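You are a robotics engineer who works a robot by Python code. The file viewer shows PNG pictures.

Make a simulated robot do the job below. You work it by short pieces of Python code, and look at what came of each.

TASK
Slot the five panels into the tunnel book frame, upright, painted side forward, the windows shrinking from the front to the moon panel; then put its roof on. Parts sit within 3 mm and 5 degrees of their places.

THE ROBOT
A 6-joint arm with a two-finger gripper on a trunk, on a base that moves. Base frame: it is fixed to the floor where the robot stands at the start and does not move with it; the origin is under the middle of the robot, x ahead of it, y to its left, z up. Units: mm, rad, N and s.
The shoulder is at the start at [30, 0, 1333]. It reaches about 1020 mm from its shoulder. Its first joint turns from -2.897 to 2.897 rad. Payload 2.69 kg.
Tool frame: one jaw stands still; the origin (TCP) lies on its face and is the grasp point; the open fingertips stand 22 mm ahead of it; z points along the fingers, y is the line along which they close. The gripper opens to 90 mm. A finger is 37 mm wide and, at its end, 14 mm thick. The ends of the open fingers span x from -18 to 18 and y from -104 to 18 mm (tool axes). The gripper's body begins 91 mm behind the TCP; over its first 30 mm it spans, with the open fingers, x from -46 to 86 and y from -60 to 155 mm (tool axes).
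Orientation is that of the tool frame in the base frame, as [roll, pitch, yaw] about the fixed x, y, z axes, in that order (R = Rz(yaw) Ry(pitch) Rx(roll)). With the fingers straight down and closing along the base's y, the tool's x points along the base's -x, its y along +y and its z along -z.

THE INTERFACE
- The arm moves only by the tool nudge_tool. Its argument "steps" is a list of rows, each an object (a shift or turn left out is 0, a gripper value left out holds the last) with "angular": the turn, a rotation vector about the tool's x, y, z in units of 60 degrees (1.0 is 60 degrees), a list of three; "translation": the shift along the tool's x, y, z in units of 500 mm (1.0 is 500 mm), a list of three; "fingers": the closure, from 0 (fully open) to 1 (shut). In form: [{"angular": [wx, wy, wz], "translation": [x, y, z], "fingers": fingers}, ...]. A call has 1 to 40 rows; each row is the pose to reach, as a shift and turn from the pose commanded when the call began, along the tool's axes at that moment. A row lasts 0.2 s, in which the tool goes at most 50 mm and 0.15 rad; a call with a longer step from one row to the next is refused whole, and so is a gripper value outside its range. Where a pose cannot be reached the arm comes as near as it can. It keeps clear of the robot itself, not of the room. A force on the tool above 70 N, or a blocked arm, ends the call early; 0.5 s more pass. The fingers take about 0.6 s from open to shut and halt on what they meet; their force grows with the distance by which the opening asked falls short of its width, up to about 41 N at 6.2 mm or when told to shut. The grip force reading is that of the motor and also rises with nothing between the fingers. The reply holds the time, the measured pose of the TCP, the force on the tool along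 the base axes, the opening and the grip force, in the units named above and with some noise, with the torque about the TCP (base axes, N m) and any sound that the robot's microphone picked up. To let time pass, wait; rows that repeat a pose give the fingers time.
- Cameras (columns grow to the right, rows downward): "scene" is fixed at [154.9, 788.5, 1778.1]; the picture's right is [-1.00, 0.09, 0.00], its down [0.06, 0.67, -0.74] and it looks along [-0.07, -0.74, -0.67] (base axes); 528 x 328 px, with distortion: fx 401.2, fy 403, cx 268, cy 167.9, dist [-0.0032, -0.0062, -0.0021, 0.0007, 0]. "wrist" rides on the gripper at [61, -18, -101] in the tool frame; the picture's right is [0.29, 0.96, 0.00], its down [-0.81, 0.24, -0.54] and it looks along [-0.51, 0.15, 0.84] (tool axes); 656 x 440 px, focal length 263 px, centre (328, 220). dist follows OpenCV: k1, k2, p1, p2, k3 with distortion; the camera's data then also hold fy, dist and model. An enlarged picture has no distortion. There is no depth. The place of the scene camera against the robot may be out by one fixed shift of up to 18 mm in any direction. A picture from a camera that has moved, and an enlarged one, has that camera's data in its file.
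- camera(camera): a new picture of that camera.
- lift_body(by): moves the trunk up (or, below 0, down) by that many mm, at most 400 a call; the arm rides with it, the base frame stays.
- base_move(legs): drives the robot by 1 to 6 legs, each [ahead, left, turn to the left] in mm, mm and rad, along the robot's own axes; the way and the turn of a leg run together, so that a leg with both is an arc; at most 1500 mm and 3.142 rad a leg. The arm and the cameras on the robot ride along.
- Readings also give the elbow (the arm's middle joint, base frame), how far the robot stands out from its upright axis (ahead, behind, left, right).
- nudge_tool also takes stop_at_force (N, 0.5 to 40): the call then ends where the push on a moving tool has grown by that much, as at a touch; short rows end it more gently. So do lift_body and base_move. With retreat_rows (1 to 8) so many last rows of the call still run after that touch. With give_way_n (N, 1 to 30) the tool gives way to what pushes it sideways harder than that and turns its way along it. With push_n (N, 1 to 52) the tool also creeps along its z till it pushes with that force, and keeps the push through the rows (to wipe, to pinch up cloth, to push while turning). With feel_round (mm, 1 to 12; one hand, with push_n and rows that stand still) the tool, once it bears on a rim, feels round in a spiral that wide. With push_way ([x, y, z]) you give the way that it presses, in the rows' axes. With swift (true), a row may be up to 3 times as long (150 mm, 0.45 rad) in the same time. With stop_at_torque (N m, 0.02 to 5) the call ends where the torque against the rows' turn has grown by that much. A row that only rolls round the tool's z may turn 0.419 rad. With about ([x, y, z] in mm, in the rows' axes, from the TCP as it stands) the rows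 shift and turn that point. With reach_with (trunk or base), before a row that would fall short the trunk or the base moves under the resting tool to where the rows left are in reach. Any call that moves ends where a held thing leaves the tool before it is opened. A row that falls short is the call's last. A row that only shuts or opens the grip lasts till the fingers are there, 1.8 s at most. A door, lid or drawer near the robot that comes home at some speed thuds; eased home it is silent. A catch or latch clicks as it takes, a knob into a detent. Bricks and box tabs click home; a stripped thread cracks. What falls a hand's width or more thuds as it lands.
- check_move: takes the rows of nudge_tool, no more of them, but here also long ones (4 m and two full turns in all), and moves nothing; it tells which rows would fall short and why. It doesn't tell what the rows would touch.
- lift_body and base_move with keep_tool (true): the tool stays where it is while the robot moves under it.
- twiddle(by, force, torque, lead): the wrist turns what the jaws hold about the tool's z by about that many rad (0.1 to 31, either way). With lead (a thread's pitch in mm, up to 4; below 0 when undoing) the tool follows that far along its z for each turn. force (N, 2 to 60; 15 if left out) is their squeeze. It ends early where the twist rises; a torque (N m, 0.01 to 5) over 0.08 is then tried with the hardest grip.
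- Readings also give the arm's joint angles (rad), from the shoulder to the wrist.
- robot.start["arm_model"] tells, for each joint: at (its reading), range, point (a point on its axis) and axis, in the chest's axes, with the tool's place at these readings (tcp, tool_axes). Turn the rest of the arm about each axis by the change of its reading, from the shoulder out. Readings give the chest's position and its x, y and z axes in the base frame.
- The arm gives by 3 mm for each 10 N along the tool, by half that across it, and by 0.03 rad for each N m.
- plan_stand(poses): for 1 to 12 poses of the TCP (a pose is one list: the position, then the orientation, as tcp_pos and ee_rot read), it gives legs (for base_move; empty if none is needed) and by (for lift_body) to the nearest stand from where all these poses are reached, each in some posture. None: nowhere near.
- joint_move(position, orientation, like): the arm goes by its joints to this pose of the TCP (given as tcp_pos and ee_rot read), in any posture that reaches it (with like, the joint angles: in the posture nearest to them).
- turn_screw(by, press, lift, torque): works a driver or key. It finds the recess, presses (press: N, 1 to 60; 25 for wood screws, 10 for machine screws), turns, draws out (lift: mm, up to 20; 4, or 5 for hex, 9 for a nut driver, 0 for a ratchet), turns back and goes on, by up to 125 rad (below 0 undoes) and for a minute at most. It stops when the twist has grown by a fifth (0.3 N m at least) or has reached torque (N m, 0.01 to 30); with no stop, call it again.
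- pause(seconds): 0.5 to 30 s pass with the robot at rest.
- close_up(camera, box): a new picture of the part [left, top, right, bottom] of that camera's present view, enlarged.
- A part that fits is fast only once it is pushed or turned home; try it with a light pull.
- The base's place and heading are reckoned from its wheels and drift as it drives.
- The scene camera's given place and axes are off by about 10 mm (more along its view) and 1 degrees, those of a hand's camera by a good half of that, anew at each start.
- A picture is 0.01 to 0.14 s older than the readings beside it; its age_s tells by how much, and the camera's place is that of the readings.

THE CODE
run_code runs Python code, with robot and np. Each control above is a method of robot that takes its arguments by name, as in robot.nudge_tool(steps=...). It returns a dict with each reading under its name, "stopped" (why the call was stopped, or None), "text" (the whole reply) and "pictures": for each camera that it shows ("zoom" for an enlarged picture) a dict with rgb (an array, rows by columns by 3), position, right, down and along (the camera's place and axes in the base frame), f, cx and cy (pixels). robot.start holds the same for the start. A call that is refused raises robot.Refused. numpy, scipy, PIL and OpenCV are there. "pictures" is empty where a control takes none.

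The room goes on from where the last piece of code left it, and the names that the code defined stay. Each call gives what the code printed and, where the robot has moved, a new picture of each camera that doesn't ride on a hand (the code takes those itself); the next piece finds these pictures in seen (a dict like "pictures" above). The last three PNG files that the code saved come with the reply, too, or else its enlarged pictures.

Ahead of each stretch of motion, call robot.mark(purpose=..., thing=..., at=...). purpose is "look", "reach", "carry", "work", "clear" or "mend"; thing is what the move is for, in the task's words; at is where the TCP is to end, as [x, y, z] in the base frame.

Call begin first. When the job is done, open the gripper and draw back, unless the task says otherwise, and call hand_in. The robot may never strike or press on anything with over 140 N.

Request:
begin()

```text
The code runs in /workdir/runs/start0.
time: 0.0
tcp_pos: [291.8, -378.1, 1143.0]
ee_rot: [3.14, -0.001, -3.14]
wrist_force: [0.2, 0.2, 0.0]
ft_torque: [0.01, -0.01, 0.02]
width: 90.1
grip_force: 0.0
joint angles: [0.965, 0.475, 0.0, 2.094, 0.002, 0.571, -0.967]
elbow: [156.9, -184.7, 1676.9]
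trunk travel left (down, up): [-402.0, 138.0]
robot x, y, heading: [1.7, -1.7, -0.001]
stands out: [353.0, 270.0, 270.0, 485.0]
chest position: [3.0, -2.2, 1332.1]
chest axes: [[1.0, 0.0, -0.0018], [0.0, 1.0, 0.002], [0.0018, -0.002, 1.0]]
at 0 s; pictures: scene
```

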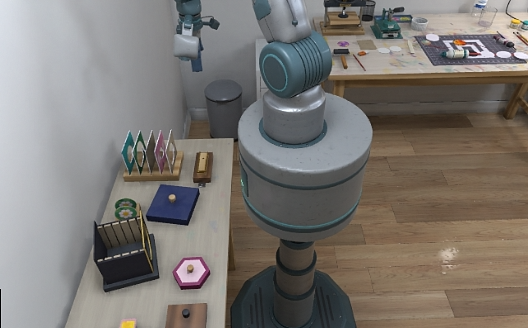

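```python
print(robot.start.keys())
print(robot.start['arm_model'])
from PIL import Image
def save(p,name,scale=1):
    im=Image.fromarray(p['rgb'])
    if scale!=1: im=im.resize((int(im.width*scale),int(im.height*scale)),Image.LANCZOS)
    im.save(name)
def info(p): return {k:(np.round(v,4).tolist() if not isinstance(v,str) else v) for k,v in p.items() if k!='rgb'}
print(info(robot.start['pictures']['scene']))
r=robot.close_up(camera='scene',box=[105,115,225,195]); z1=r['pictures']['zoom']; print(info(z1),z1['rgb'].shape); save(z1,'a.png')
r=robot.close_up(camera='scene',box=[75,195,195,300]); z2=r['pictures']['zoom']; save(z2,'b.png')
r=robot.camera(camera='wrist'); w0=r['pictures']['wrist']; save(w0,'c.png'); print(info(w0)); print(r['text'])
```

```text
dict_keys(['stopped', 'text', 'time', 'tcp_pos', 'ee_rot', 'wrist_force', 'ft_torque', 'width', 'grip_force', 'joint angles', 'elbow', 'trunk travel left (down, up)', 'robot x, y, heading', 'stands out', 'chest position', 'chest axes', 'pictures', 'arm_model'])
{'at': [0.96517, 0.47525, 0.0, 2.09422, 0.00122, 0.57055, -0.96621], 'range': [[-2.86234, 2.86234], [-1.46608, 2.05949], [0.0, 0.0], [0.03491, 2.56563], [-2.86234, 2.86234], [-2.00713, 2.00713], [-3.00197, 3.00197]], 'point': [[27.9, 2.3, -172.4], [27.6, 2.7, 0.7], [59.1, -42.9, 109.1], [152.7, -178.1, 343.9], [208.7, -258.9, 264.8], [287.5, -372.7, 51.1], [287.7, -372.9, -18.9]], 'axis': [[0.0018, -0.002, -1.0], [0.8222, 0.5692, 0.0003], [0.0, 0.0, 0.0], [0.8222, 0.5692, 0.0003], [0.3097, -0.4468, -0.8393], [0.8227, 0.5685, 0.0009], [0.0031, -0.0028, -1.0]], 'slides': [False, False, False, False, False, False, False], 'tcp': [288.2, -373.4, -186.9], 'tool_axes': [[-1.0, 0.0, -0.0031], [0.0, 1.0, -0.0028], [0.0031, -0.0028, -1.0]]}
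{'position': [154.9, 788.5, 1778.1], 'right': [-0.9957, 0.0924, 0.0], 'down': [0.0623, 0.6714, -0.7384], 'along': [-0.0682, -0.7353, -0.6743], 'f': 401.2, 'cx': 268.0, 'cy': 167.9, 'fy': 403.0, 'dist': [-0.0032, -0.0062, -0.0021, 0.0007, 0.0], 'model': 'radial', 'age_s': 0.096}
{'position': [154.9, 788.5, 1778.1], 'right': [-0.9957, 0.0924, 0.0], 'down': [0.0623, 0.6714, -0.7384], 'along': [-0.0682, -0.7353, -0.6743], 'f': 1651.6, 'cx': 688.6, 'cy': 216.6, 'age_s': 0.096} (328, 528, 3)
{'position': [231.7, -393.9, 1244.3], 'right': [-0.2872, 0.9579, 0.0024], 'down': [0.8095, 0.2414, 0.5352], 'along': [0.5121, 0.1557, -0.8447], 'f': 262.9, 'cx': 328.0, 'cy': 220.0, 'age_s': 0.031}
taken
at 0 s; pictures: a.png, b.png, c.png
```

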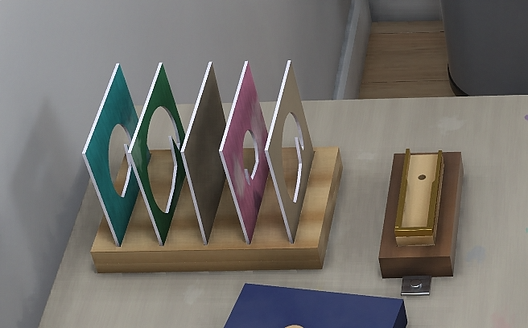

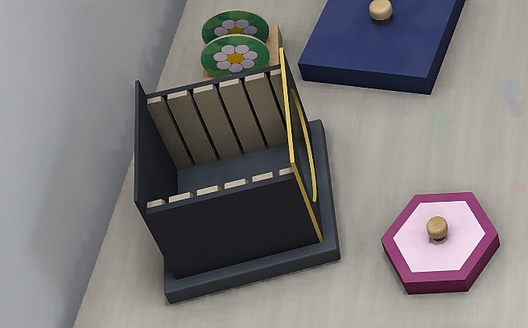

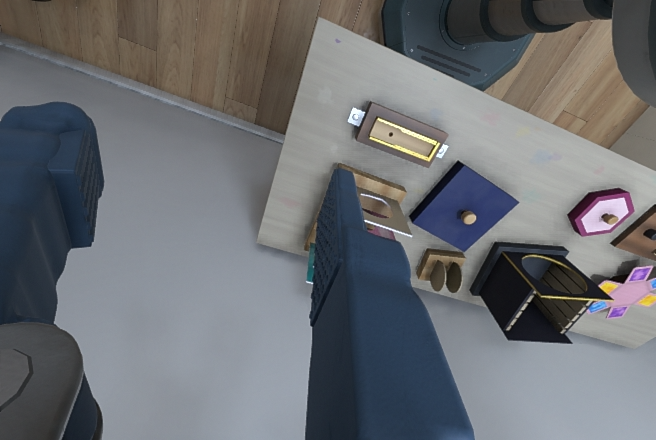

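```python
def zoom(cam,box,name=None,scale=1):
    r=robot.close_up(camera=cam,box=box); p=r['pictures']['zoom']
    if name: save(p,name,scale)
    return p
zs_rack=zoom('scene',[112,122,200,186],'a.png',2)
zw_rack=zoom('wrist',[290,140,530,300],'b.png',2)
zw_frame=zoom('wrist',[460,230,630,350],'c.png',2)
print(info(zs_rack));print(info(zw_rack));print(info(zw_frame))
```

```text
{'position': [154.9, 788.5, 1778.1], 'right': [-0.9957, 0.0924, 0.0], 'down': [0.0623, 0.6714, -0.7384], 'along': [-0.0682, -0.7353, -0.6743], 'f': 2064.5, 'cx': 840.9, 'cy': 234.8, 'age_s': 0.096}
{'position': [231.7, -393.9, 1244.3], 'right': [-0.2872, 0.9579, 0.0024], 'down': [0.8095, 0.2414, 0.5352], 'along': [0.5121, 0.1557, -0.8447], 'f': 718.5, 'cx': 103.9, 'cy': 220.0, 'age_s': 0.031}
{'position': [231.7, -393.9, 1244.3], 'right': [-0.2872, 0.9579, 0.0024], 'down': [0.8095, 0.2414, 0.5352], 'along': [0.5121, 0.1557, -0.8447], 'f': 963.8, 'cx': -467.7, 'cy': -36.7, 'age_s': 0.031}
at 0 s; pictures: a.png, b.png, c.png
```

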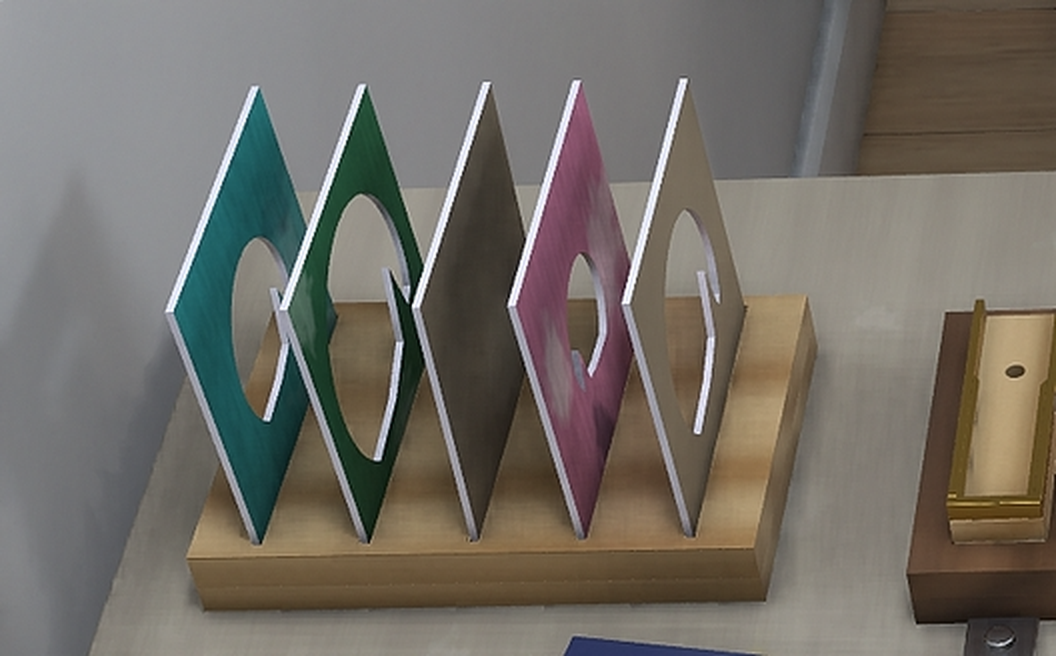

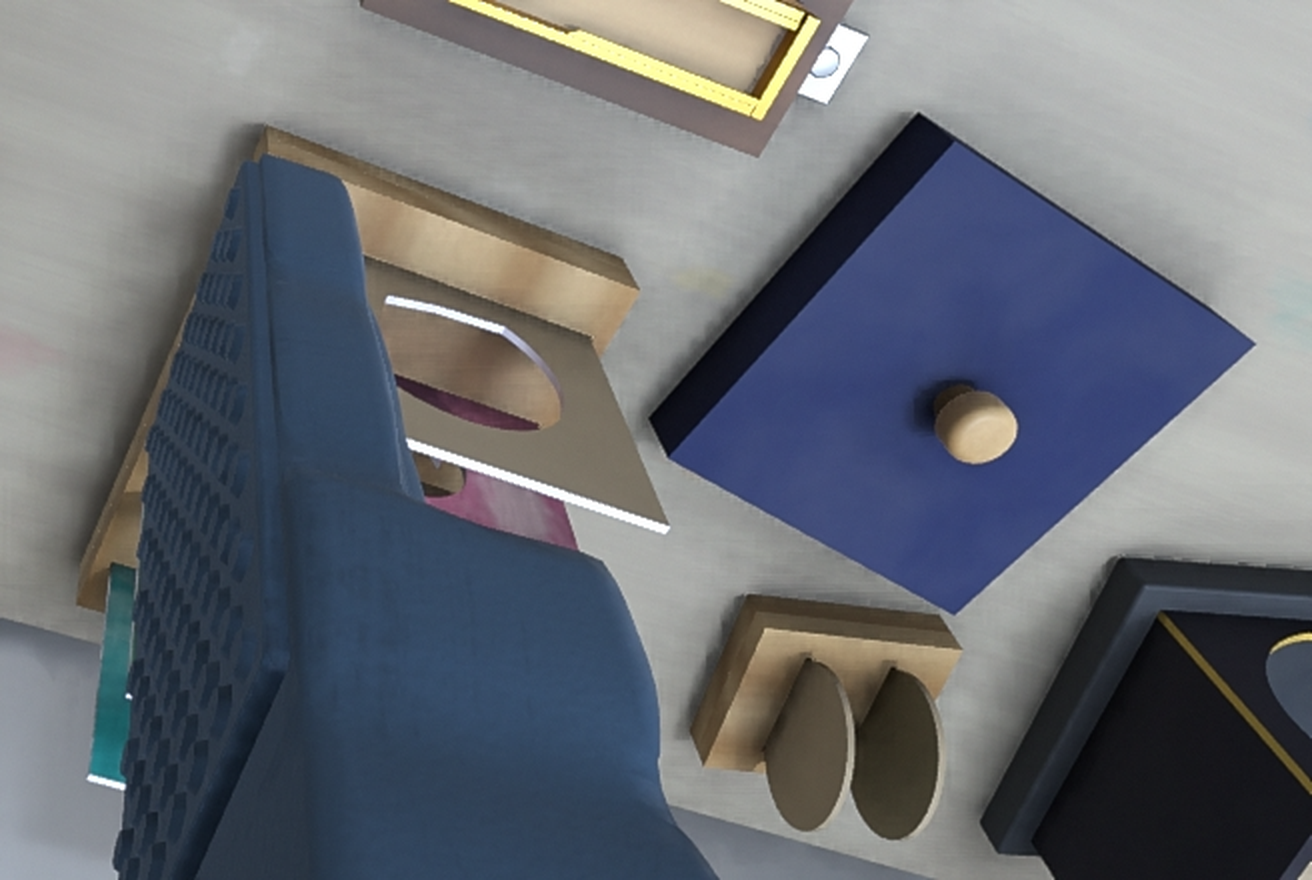

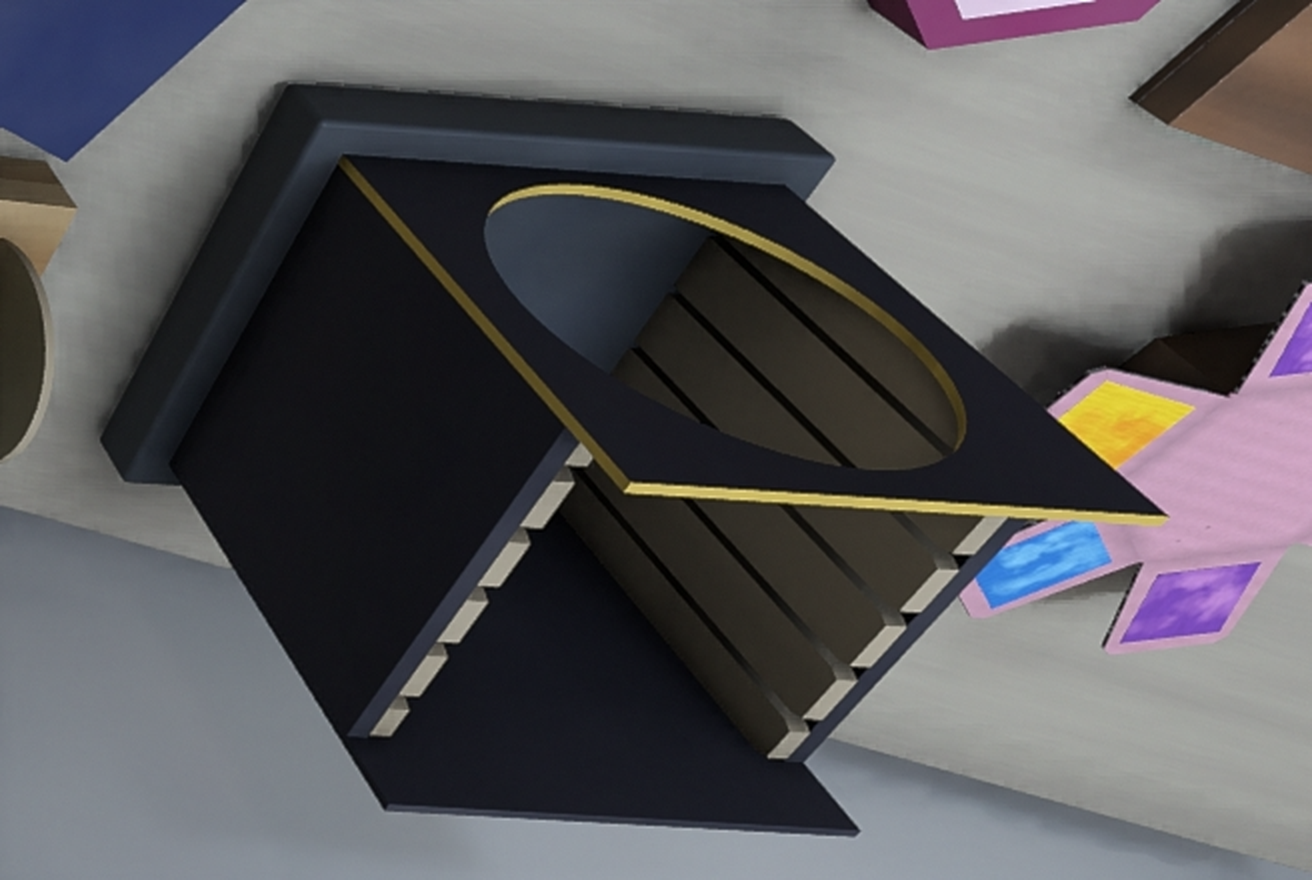

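```python
zs_frame=zoom('scene',[85,205,175,295],'a.png',3)
zs_roof=zoom('scene',[135,175,215,230],'b.png',2)
print(info(zs_frame),zs_frame['rgb'].shape);print(info(zs_roof))
```

```text
{'position': [154.9, 788.5, 1778.1], 'right': [-0.9957, 0.0924, 0.0], 'down': [0.0623, 0.6714, -0.7384], 'along': [-0.0682, -0.7353, -0.6743], 'f': 1460.5, 'cx': 767.7, 'cy': -134.8, 'age_s': 0.096} (328, 528, 3)
{'position': [154.9, 788.5, 1778.1], 'right': [-0.9957, 0.0924, 0.0], 'down': [0.0623, 0.6714, -0.7384], 'along': [-0.0682, -0.7353, -0.6743], 'f': 2398.3, 'cx': 820.9, 'cy': -42.4, 'age_s': 0.096}
at 0 s; pictures: a.png, b.png
```

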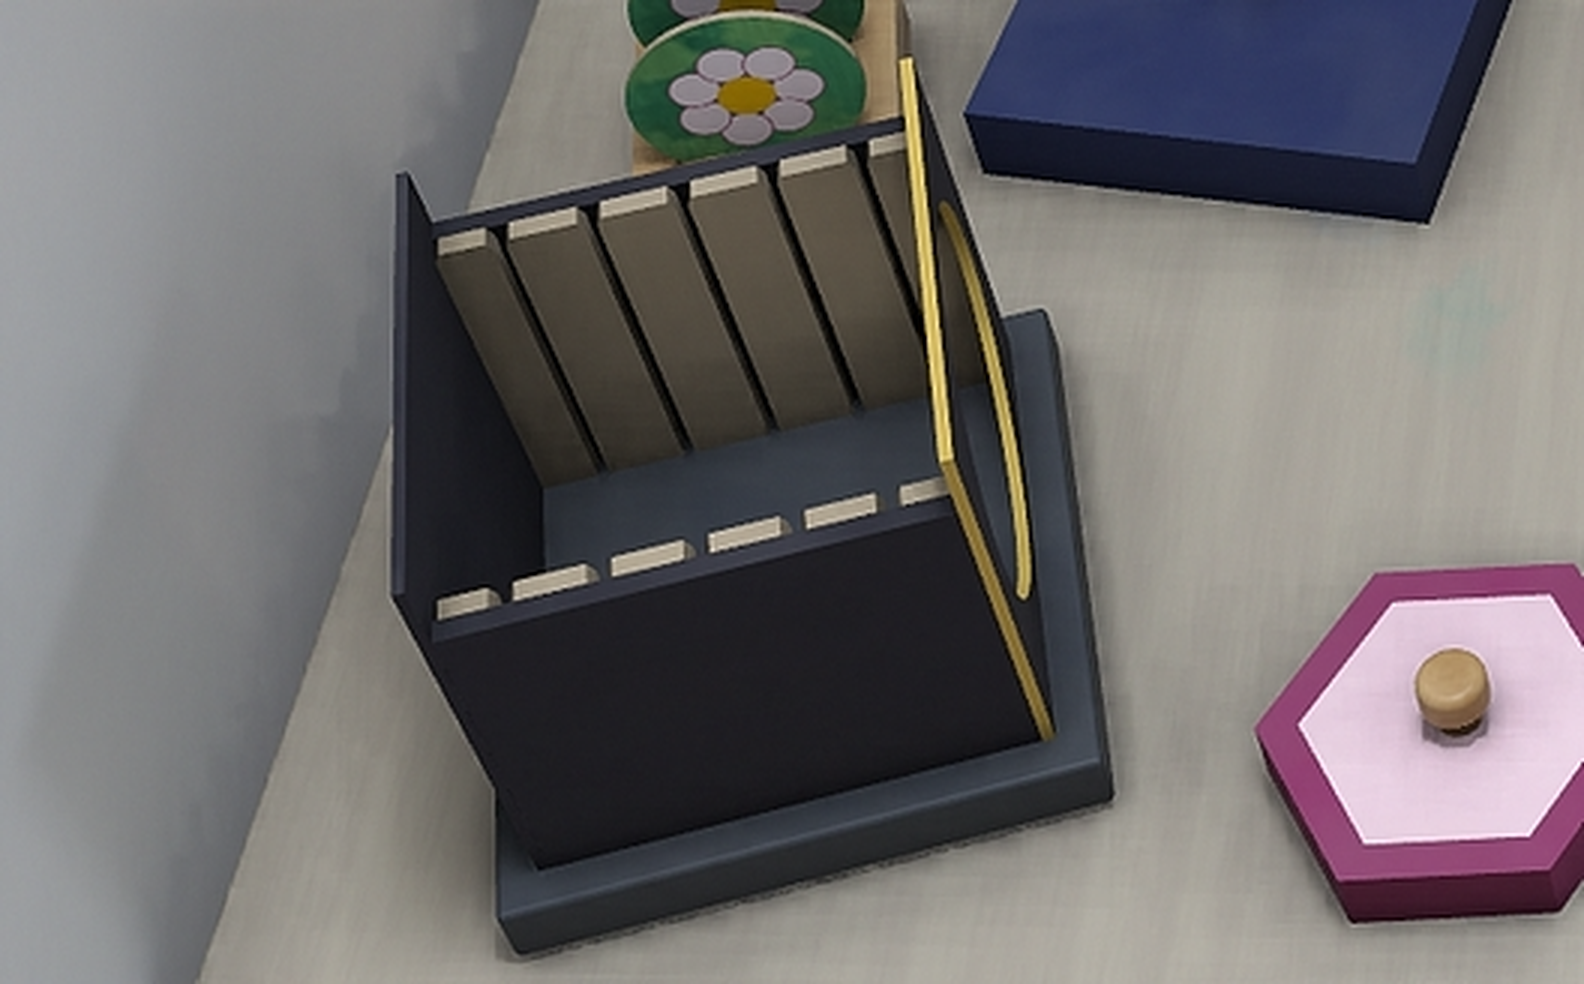

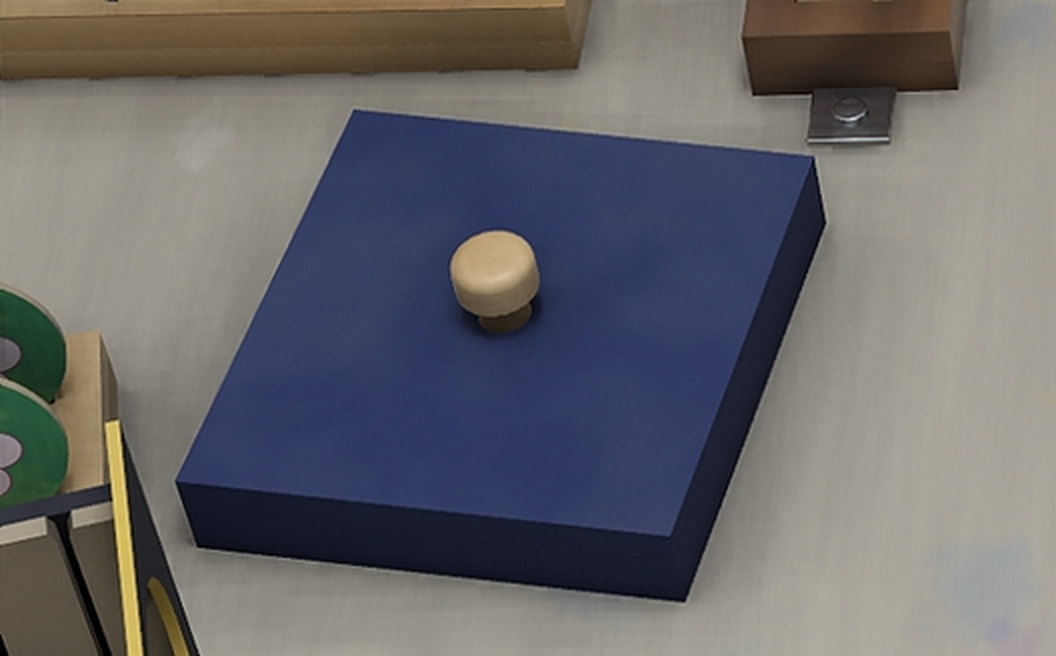

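```python
np.set_printoptions(precision=2,suppress=True,linewidth=150)
def ray(p,uv,s=1):
    u,v=uv[0]/s,uv[1]/s
    d=np.array(p['along'])+np.array(p['right'])*(u-p['cx'])/p['f']+np.array(p['down'])*(v-p['cy'])/p.get('fy',p['f'])
    return np.array(p['position'],float),d/np.linalg.norm(d)
def tri(*rays):
    A=np.zeros((3,3));b=np.zeros(3)
    for o,d in rays:
        M=np.eye(3)-np.outer(d,d);A+=M;b+=M@o
    x=np.linalg.solve(A,b)
    return x,np.array([np.linalg.norm(np.cross(x-o,d)) for o,d in rays])
def onz(r,z):
    o,d=r; return o+d*(z-o[2])/d[2]
def proj(p,X,s=1):
    d=np.array(X,float)-np.array(p['position'])
    z=d@np.array(p['along'])
    return np.stack([(d@np.array(p['right']))/z*p['f']+p['cx'],(d@np.array(p['down']))/z*p.get('fy',p['f'])+p['cy']],-1)*s
pairs={
'front top -y':((zs_frame,(907,60),3),(zw_frame,(628,488),2)),
'front top +y':((zs_frame,(946,461),3),(zw_frame,(1165,521),2)),
'back top -y':((zs_frame,(402,175),3),(zw_frame,(387,807),2)),
'back top +y':((zs_frame,(398,597),3),(zw_frame,(857,833),2)),
'base top front +y':((zs_frame,(1103,762),3),(zw_frame,(833,158),2)),
'base top front -y':((zs_frame,(1045,311),3),(zw_frame,(323,122),2)),
'front bottom +y':((zs_frame,(1054,738),3),(zw_frame,(786,185),2)),
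'roof -x-y':((zs_roof,(813,156),2),(zw_rack,(954,141),2)),
'roof +x-y':((zs_roof,(354,110),2),(zw_rack,(671,456),2)),
'roof +x+y':((zs_roof,(177,482),2),(zw_rack,(956,613),2)),
'roof -x+y':((zs_roof,(671,535),2),(zw_rack,(1254,343),2)),
'roof bottom -x-y':((zs_roof,(826,222),2),(zw_rack,(919,113),2)),
'knob':((zs_roof,(493,260),2),(zw_rack,(979,430),2)),
'panel1 top +y':((zs_rack,(627,303),2),(zw_rack,(668,528),2)),
'panel5 top -y':((zs_rack,(255,87),2),(zw_rack,(89,778),2)),
'panel1 bot +y':((zs_rack,(695,535),2),(zw_rack,(592,336),2)),
'rack top -x+y':((zs_rack,(755,546),2),(zw_rack,(638,290),2)),
'rack bot -x+y':((zs_rack,(766,600),2),(zw_rack,(624,258),2)),
'rack bot -x-y':((zs_rack,(817,345),2),(zw_rack,(266,126),2)),
}
for k,(a,b) in pairs.items():
    print(k,*tri(ray(*a),ray(*b)))
```

```text
front top -y [441.21  26.   954.59] [6.32 6.32]
front top +y [416.45 150.26 952.84] [7.22 7.22]
back top -y [557.53  51.48 953.4 ] [4.81 4.81]
back top +y [532.95 175.31 951.78] [6.18 6.18]
base top front +y [402.54 158.03 838.32] [8.81 8.81]
base top front -y [431.37  16.28 840.73] [7.53 7.53]
front bottom +y [414.11 151.07 839.78] [7.95 7.95]
roof -x-y [ 302.79 -147.13  852.36] [8.59 8.59]
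roof +x-y [ 425.34 -176.56  853.53] [5.58 5.58]
roof +x+y [457.82 -48.87 849.5 ] [6.13 6.13]
roof -x+y [334.36 -19.04 849.03] [8.7 8.7]
roof bottom -x-y [ 302.64 -146.29  827.38] [9.12 9.12]
knob [380.06 -99.71 869.91] [6.83 6.83]
panel1 top +y [ 395.35 -222.4   951.9 ] [4.96 4.96]
panel5 top -y [ 523.01 -340.06  954.56] [0.98 0.98]
panel1 bot +y [ 391.25 -220.05  854.43] [6.32 6.32]
rack top -x+y [ 372.26 -213.34  854.1 ] [7.12 7.12]
rack bot -x+y [ 372.09 -211.74  830.95] [7.16 7.16]
rack bot -x-y [ 361.73 -333.51  836.62] [6.81 6.81]
at 0 s; pictures: none, as the robot has not moved
```

```python
zg=zoom('scene',[155,0,235,80],'a.png',3)
zg2=zoom('wrist',[0,60,420,440],'b.png',2)
r=robot.camera(camera='scene'); save(r['pictures']['scene'],'c.png',3)
print(proj(zg,robot.start['tcp_pos'],3))
```

```text
[746.17 877.51]
at 0 s; pictures: a.png, b.png, c.png
```

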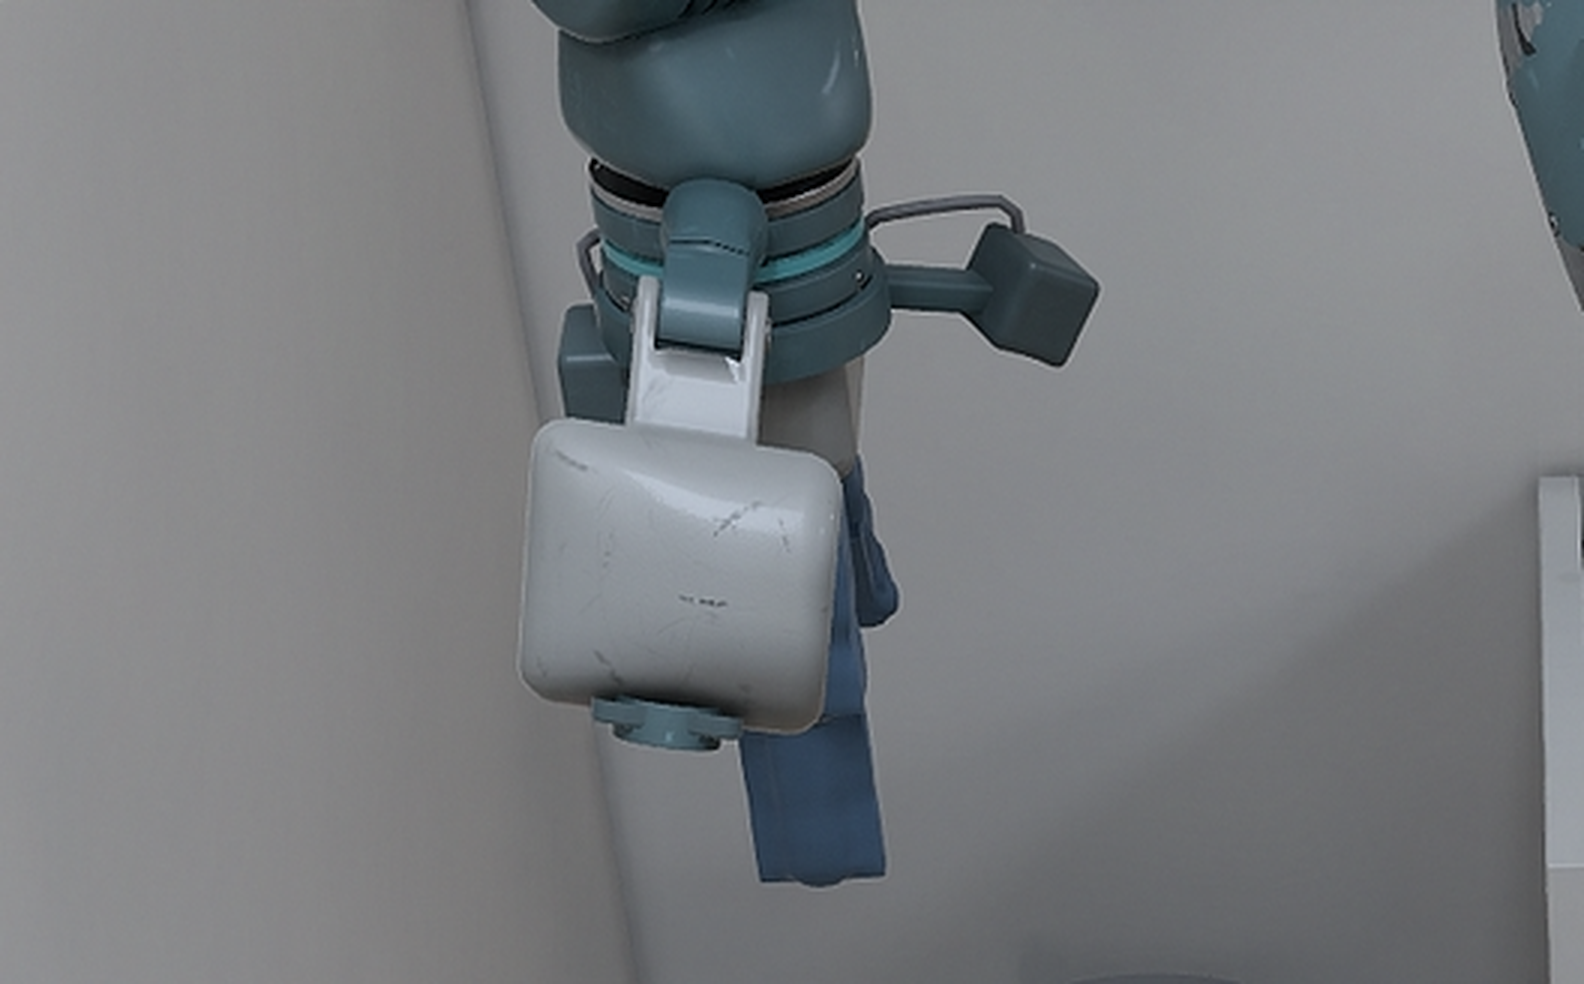

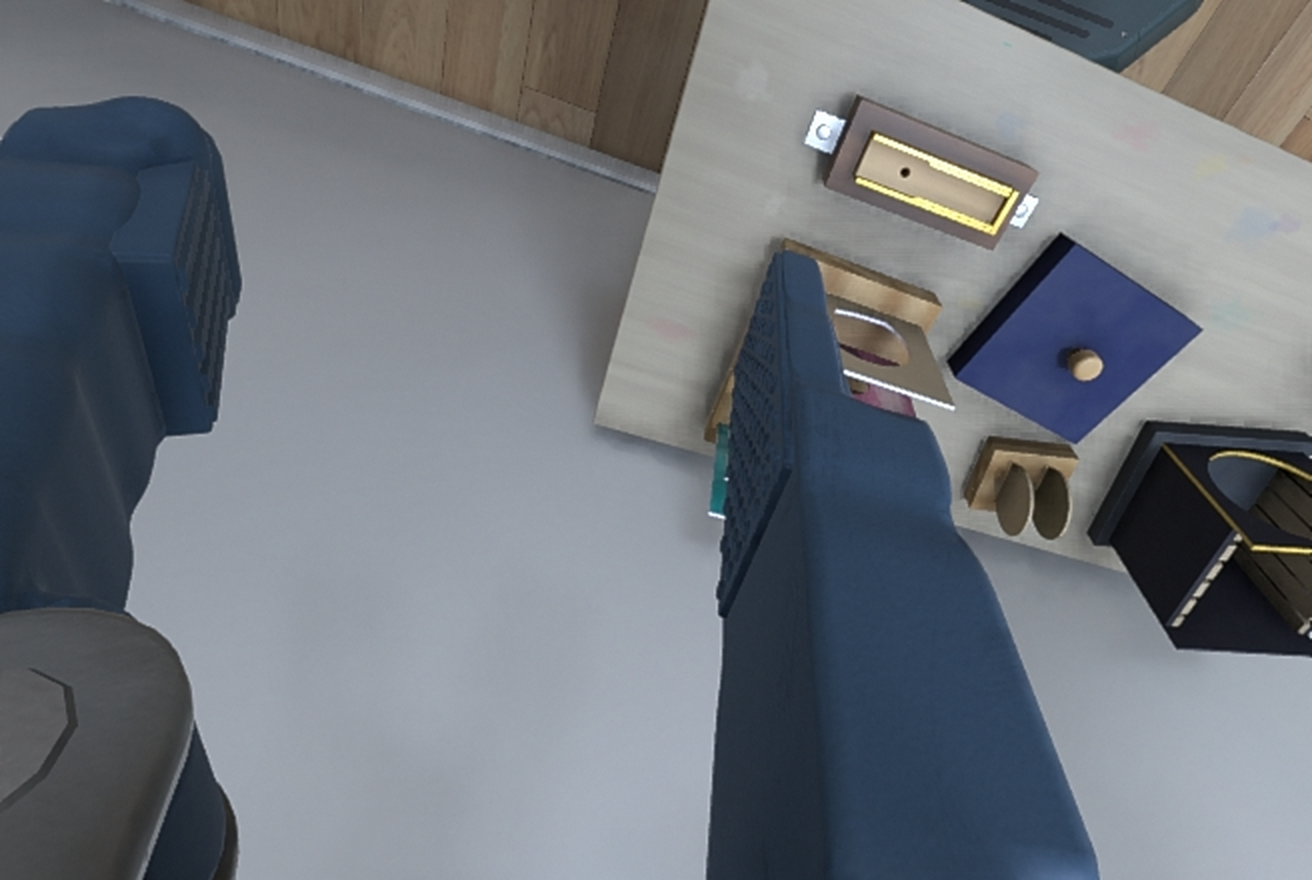

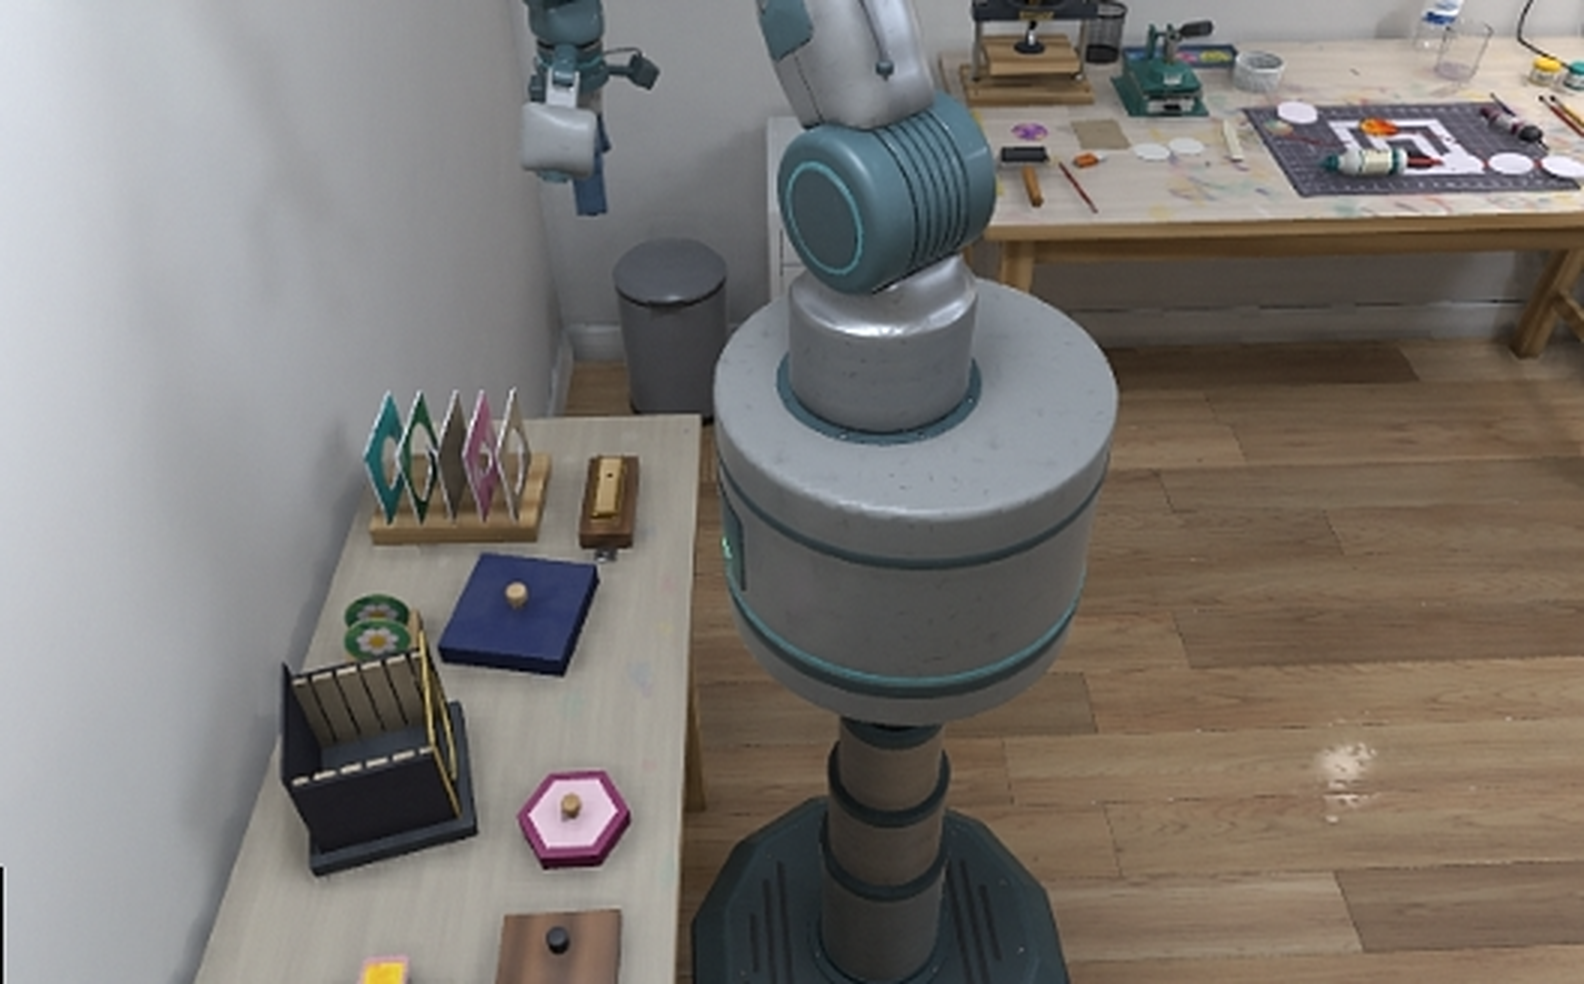

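```python
from scipy.spatial.transform import Rotation as Rot
def Rm(rpy): return Rot.from_euler('xyz',rpy).as_matrix()
print('wall',onz(ray(zg2,(180,0),2),0),onz(ray(zg2,(658,172),2),0))
R0=Rm(robot.start['ee_rot']);p0=np.array(robot.start['tcp_pos'])
def toolcam(p,R,t):
    q=dict(p); q['position']=R.T@(np.array(p['position'])-t)
    for k in('right','down','along'): q[k]=R.T@np.array(p[k])
    return q
tc=toolcam(zg2,R0,p0); print(info(tc))
def onplane(r,n,c):
    o,d=r;n=np.array(n,float); return o+d*(c-o@n)/(d@n)
for nm,uv in dict(tip_in=(783,252),tip_pad=(777,253),tip_out=(818,262),step_in=(852,398),step_out=(925,422),b=(950,500),c=(985,570),padend=(790,470),d=(1098,870)).items():
    print(nm,onplane(ray(tc,uv,2),[1,0,0],18),onplane(ray(tc,uv,2),[0,1,0],0))
for nm,uv in dict(a=(195,160),b=(175,262),c=(212,430),d=(235,315),e=(140,172),f=(112,250),g=(135,97),h=(20,115)).items():
    print(nm,onplane(ray(tc,uv,2),[1,0,0],18),onplane(ray(tc,uv,2),[0,1,0],-90))
# slots
for a,b in [((497,236),(410,697)),((589,217),(444,645)),((679,197),(484,590)),((770,176),(524,531)),((858,155),(570,468))]:
    print(*tri(ray(zs_frame,a,3),ray(zw_frame,b,2)))
for a,b in [((503,593),(806,721)),((601,570),(853,668)),((698,547),(901,614)),((795,523),(954,558))]:
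    print(*tri(ray(zs_frame,a,3),ray(zw_frame,b,2)))
for a,b in [((685,80),(627,303)),((578,81),(513,304)),((487,83),(416,307)),((363,85),(284,309)),((255,87),(170,311))]:
    print(onz(ray(zs_rack,a,2),953),onz(ray(zs_rack,b,2),953))
```

```text
wall [  542.3  -1352.18     0.  ] [ 592.85 -495.07    0.  ]
{'position': [60.2264, -15.543, -101.2647], 'right': [0.2857, 0.9584, -0.0006], 'down': [-0.8093, 0.241, -0.5356], 'along': [-0.5132, 0.1535, 0.8444], 'f': 304.4, 'cx': 379.8, 'cy': 185.3, 'age_s': 0.031}
tip_in [18.    2.04 15.01] [22.89  0.    1.55]
tip_pad [18.    0.73 13.52] [19.9   0.    8.37]
tip_out [18.    9.5  14.99] [ 34.02   0.   -29.12]
step_in [ 18.    10.3  -32.85] [ 34.83   0.   -60.12]
step_out [ 18.    20.85 -34.31] [ 42.19   0.   -72.66]
b [ 18.    20.21 -49.51] [ 41.87   0.   -78.76]
c [ 18.    21.33 -59.27] [ 42.43   0.   -83.56]
padend [ 18.     0.57 -50.62] [ 19.48   0.   -52.39]
d [ 18.    21.11 -84.48] [ 42.32   0.   -94.15]
a [ 18.   -84.93 -13.93] [ 14.92 -90.    -7.55]
b [ 18.   -68.71 -39.51] [  1.09 -90.   -14.78]
c [ 18.   -49.61 -61.84] [-32.07 -90.   -15.1 ]
d [ 18.   -58.31 -46.2 ] [-13.28 -90.    -5.4 ]
e [ 18.   -85.96 -21.51] [ 15.58 -90.   -16.94]
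f [ 18.   -74.29 -40.11] [  6.7  -90.   -23.75]
g [  18.   -105.04    2.33] [ 25.1  -90.   -15.08]
h [  18.   -105.76  -14.45] [ 25.37 -90.   -29.61]
[538.61  57.16 934.31] [4.44 4.44]
[518.21  52.35 933.88] [5.22 5.22]
[497.45  47.93 933.97] [5.53 5.53]
[476.48  43.   933.89] [5.94 5.94]
[455.4   38.56 934.12] [5.81 5.81]
[517.39 162.87 932.95] [5.91 5.91]
[496.46 158.48 932.81] [6.08 6.08]
[475.75 154.   932.75] [6.47 6.47]
[454.71 149.57 933.13] [6.84 6.84]
[ 381.84 -331.81  953.  ] [ 390.01 -217.73  953.  ]
[ 416.99 -334.53  953.  ] [ 425.15 -220.51  953.  ]
[ 446.8 -336.2  953. ] [ 454.89 -221.82  953.  ]
[ 487.41 -338.87  953.  ] [ 495.45 -224.62  953.  ]
[ 522.72 -341.05  953.  ] [ 530.41 -226.91  953.  ]
at 0 s; pictures: none, as the robot has not moved
```

```python
for i in range(3):
    r=robot.camera(camera='wrist'); print(r.keys(), info(r['pictures']['wrist']))
zb=zoom('wrist',[220,90,330,165],'a.png',2)
zb2=zoom('scene',[160,95,240,150],'b.png',2)
zb3=zoom('wrist',[0,10,110,85],'c.png',2)
print('table corner',onz(ray(zg2,(596,422),2),830), onz(ray(w0,(634,347)),830), onz(ray(w0,(319,17)),830), onz(ray(w0,(655,172)),830))
s0=robot.start['pictures']['scene']
print(onz(ray(zs_rack,(90,655),2),830),onz(ray(zs_rack,(190,378),2),830),onz(ray(zs_frame,(200,980),3),830))
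```

```text
dict_keys(['stopped', 'text', 'taken', 'pictures']) {'position': [231.7, -393.9, 1244.3], 'right': [-0.2872, 0.9579, 0.0024], 'down': [0.8095, 0.2414, 0.5352], 'along': [0.5121, 0.1557, -0.8447], 'f': 262.9, 'cx': 328.0, 'cy': 220.0, 'age_s': 0.031}
dict_keys(['stopped', 'text', 'taken', 'pictures']) {'position': [231.7, -393.9, 1244.3], 'right': [-0.2872, 0.9579, 0.0024], 'down': [0.8095, 0.2414, 0.5352], 'along': [0.5121, 0.1557, -0.8447], 'f': 262.9, 'cx': 328.0, 'cy': 220.0, 'age_s': 0.031}
dict_keys(['stopped', 'text', 'taken', 'pictures']) {'position': [231.7, -393.9, 1244.3], 'right': [-0.2872, 0.9579, 0.0024], 'down': [0.8095, 0.2414, 0.5352], 'along': [0.5121, 0.1557, -0.8447], 'f': 262.9, 'cx': 328.0, 'cy': 220.0, 'age_s': 0.031}
table corner [ 572.2  -436.01  830.  ] [635.7  591.31 830.  ] [ 197.74 -414.81  830.  ] [234.82 180.77 830.  ]
[ 581.68 -204.25  830.  ] [ 573.04 -340.68  830.  ] [603.47 195.67 830.  ]
at 0 s; pictures: a.png, b.png, c.png
```

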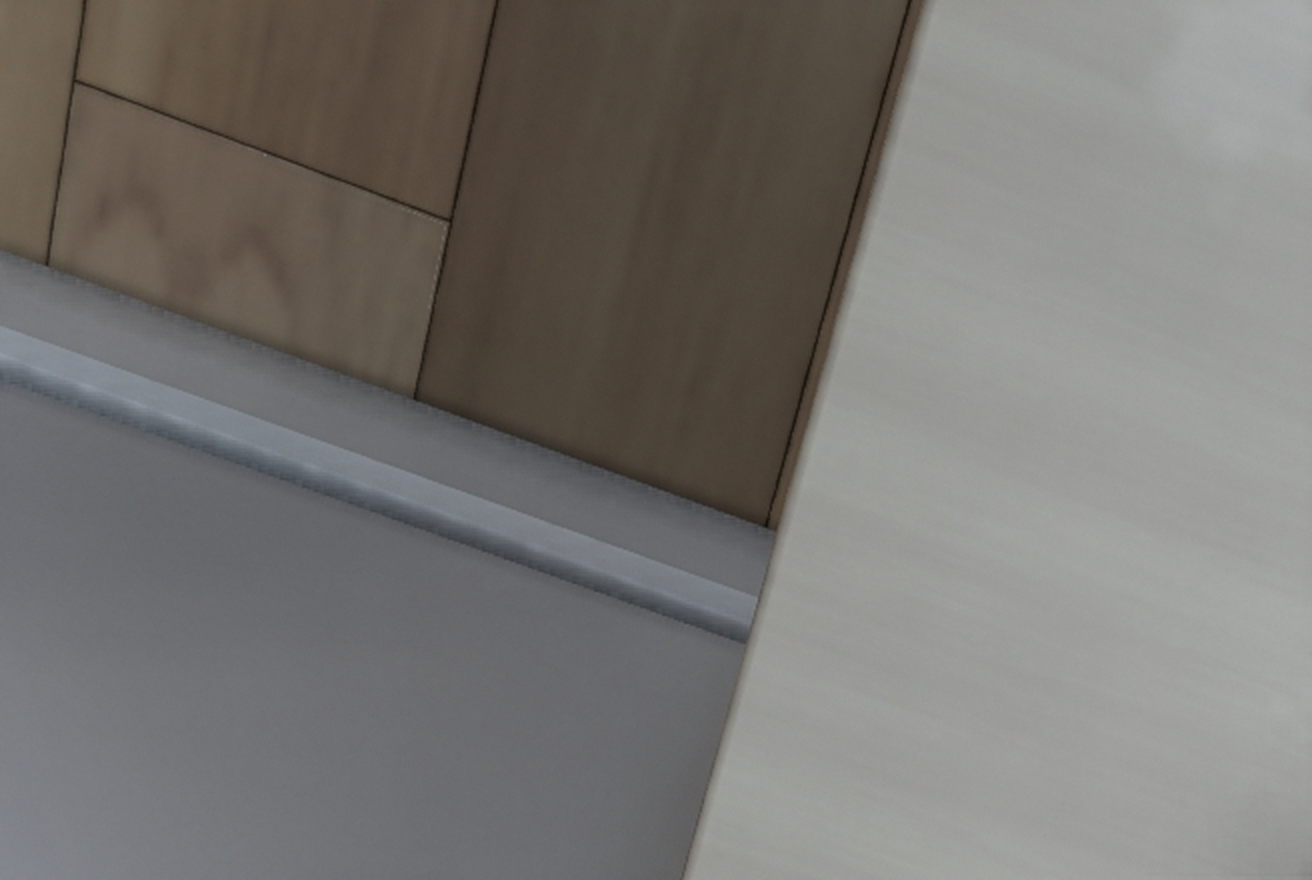

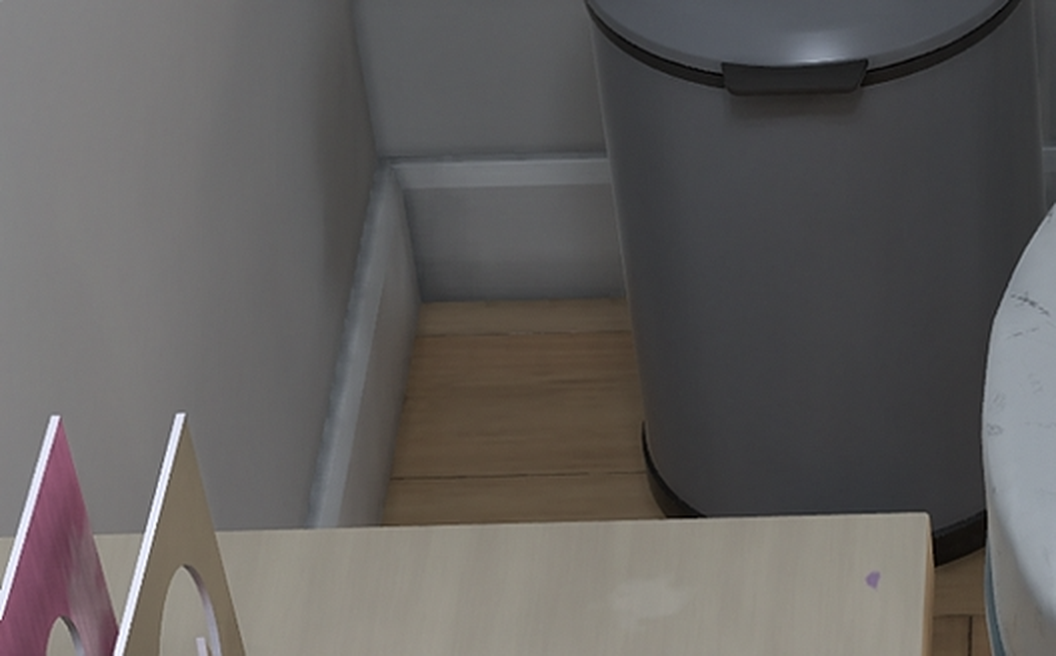

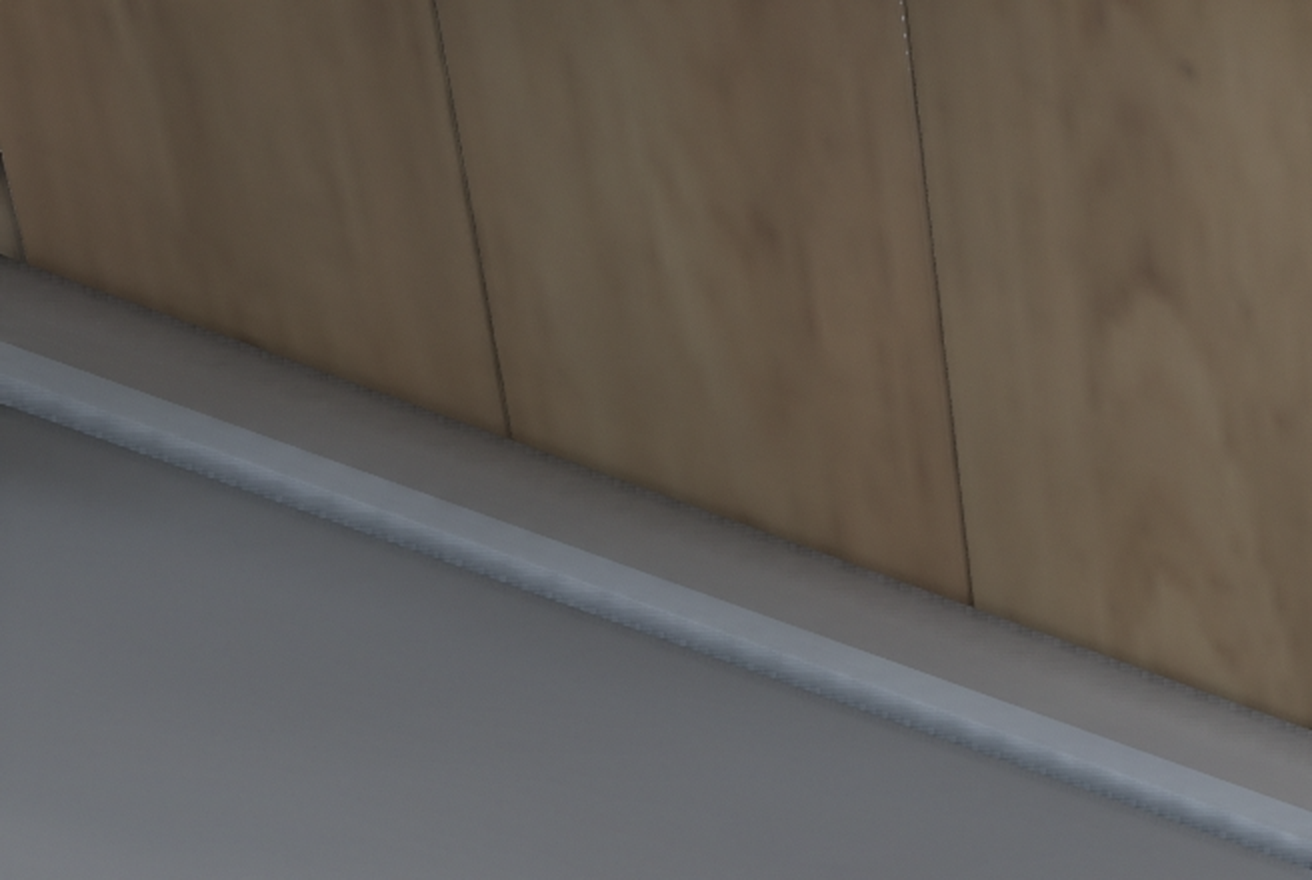

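```python
for p,uv in [(zb,(50,266)),(zb,(415,399)),(zb,(770,527)),(zb3,(25,265)),(zb3,(511,440)),(zb3,(972,607)),(zb2,(422,302)),(zb2,(384,524))]:
    print(onz(ray(p,uv,2),0))
# skirting top at wall: height from the scene's corner
c=onz(ray(zb2,(422,302),2),0)
print(onplane(ray(zb2,(403,188),2),[0,1,0],c[1]),onplane(ray(zb2,(380,157),2),[0,1,0],c[1]-22))
for z in (90,110,130):
    print(z,onz(ray(zb,(745,642),2),z),onz(ray(zb,(757,600),2),z))
def Rdown(phi):
    # fingers straight down; tool +y points along heading phi (rad) in the base frame
    y=np.array([np.cos(phi),np.sin(phi),0]);z=np.array([0,0,-1.]);return np.stack([np.cross(y,z),y,z],1)
def row(pc,Rc,p,R,f=None):
    d={'translation':(Rc.T@(np.array(p)-pc)/500).tolist(),'angular':(Rot.from_matrix(Rc.T@R).as_rotvec()/(np.pi/3)).tolist()}
    if f is not None: d['fingers']=float(f)
    return d
rad=np.radians
print(robot.check_move(steps=[row(p0,R0,[490,-280,1020],Rdown(rad(176))),row(p0,R0,[490,-280,955],Rdown(rad(176))),row(p0,R0,[490,-280,1100],Rdown(rad(176))),row(p0,R0,[530,110,1100],Rdown(rad(192))),row(p0,R0,[530,110,950],Rdown(rad(192)))])['text'])
print(robot.check_move(steps=[row(p0,R0,[390,-280,1100],Rdown(rad(-4))),row(p0,R0,[390,-280,955],Rdown(rad(-4))),row(p0,R0,[455,-280,955],Rdown(rad(-4)))])['text'])
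```

```text
[ 577.66 -772.97    0.  ]
[ 586.52 -633.52    0.  ]
[ 595.01 -491.84    0.  ]
[  526.25 -1612.58     0.  ]
[  534.5  -1472.92     0.  ]
[  543.06 -1333.71     0.  ]
[  503.58 -1731.58     0.  ]
[  515.2  -1506.78     0.  ]
[  504.19 -1731.58    86.07] [  518.26 -1753.58    95.01]
90 [ 613.05 -485.14   90.  ] [ 596.36 -483.98   90.  ]
110 [ 606.45 -483.56  110.  ] [ 590.04 -482.42  110.  ]
130 [ 599.84 -481.98  130.  ] [ 583.72 -480.86  130.  ]
every row is in reach
every row is in reach
at 0 s; pictures: scene
```

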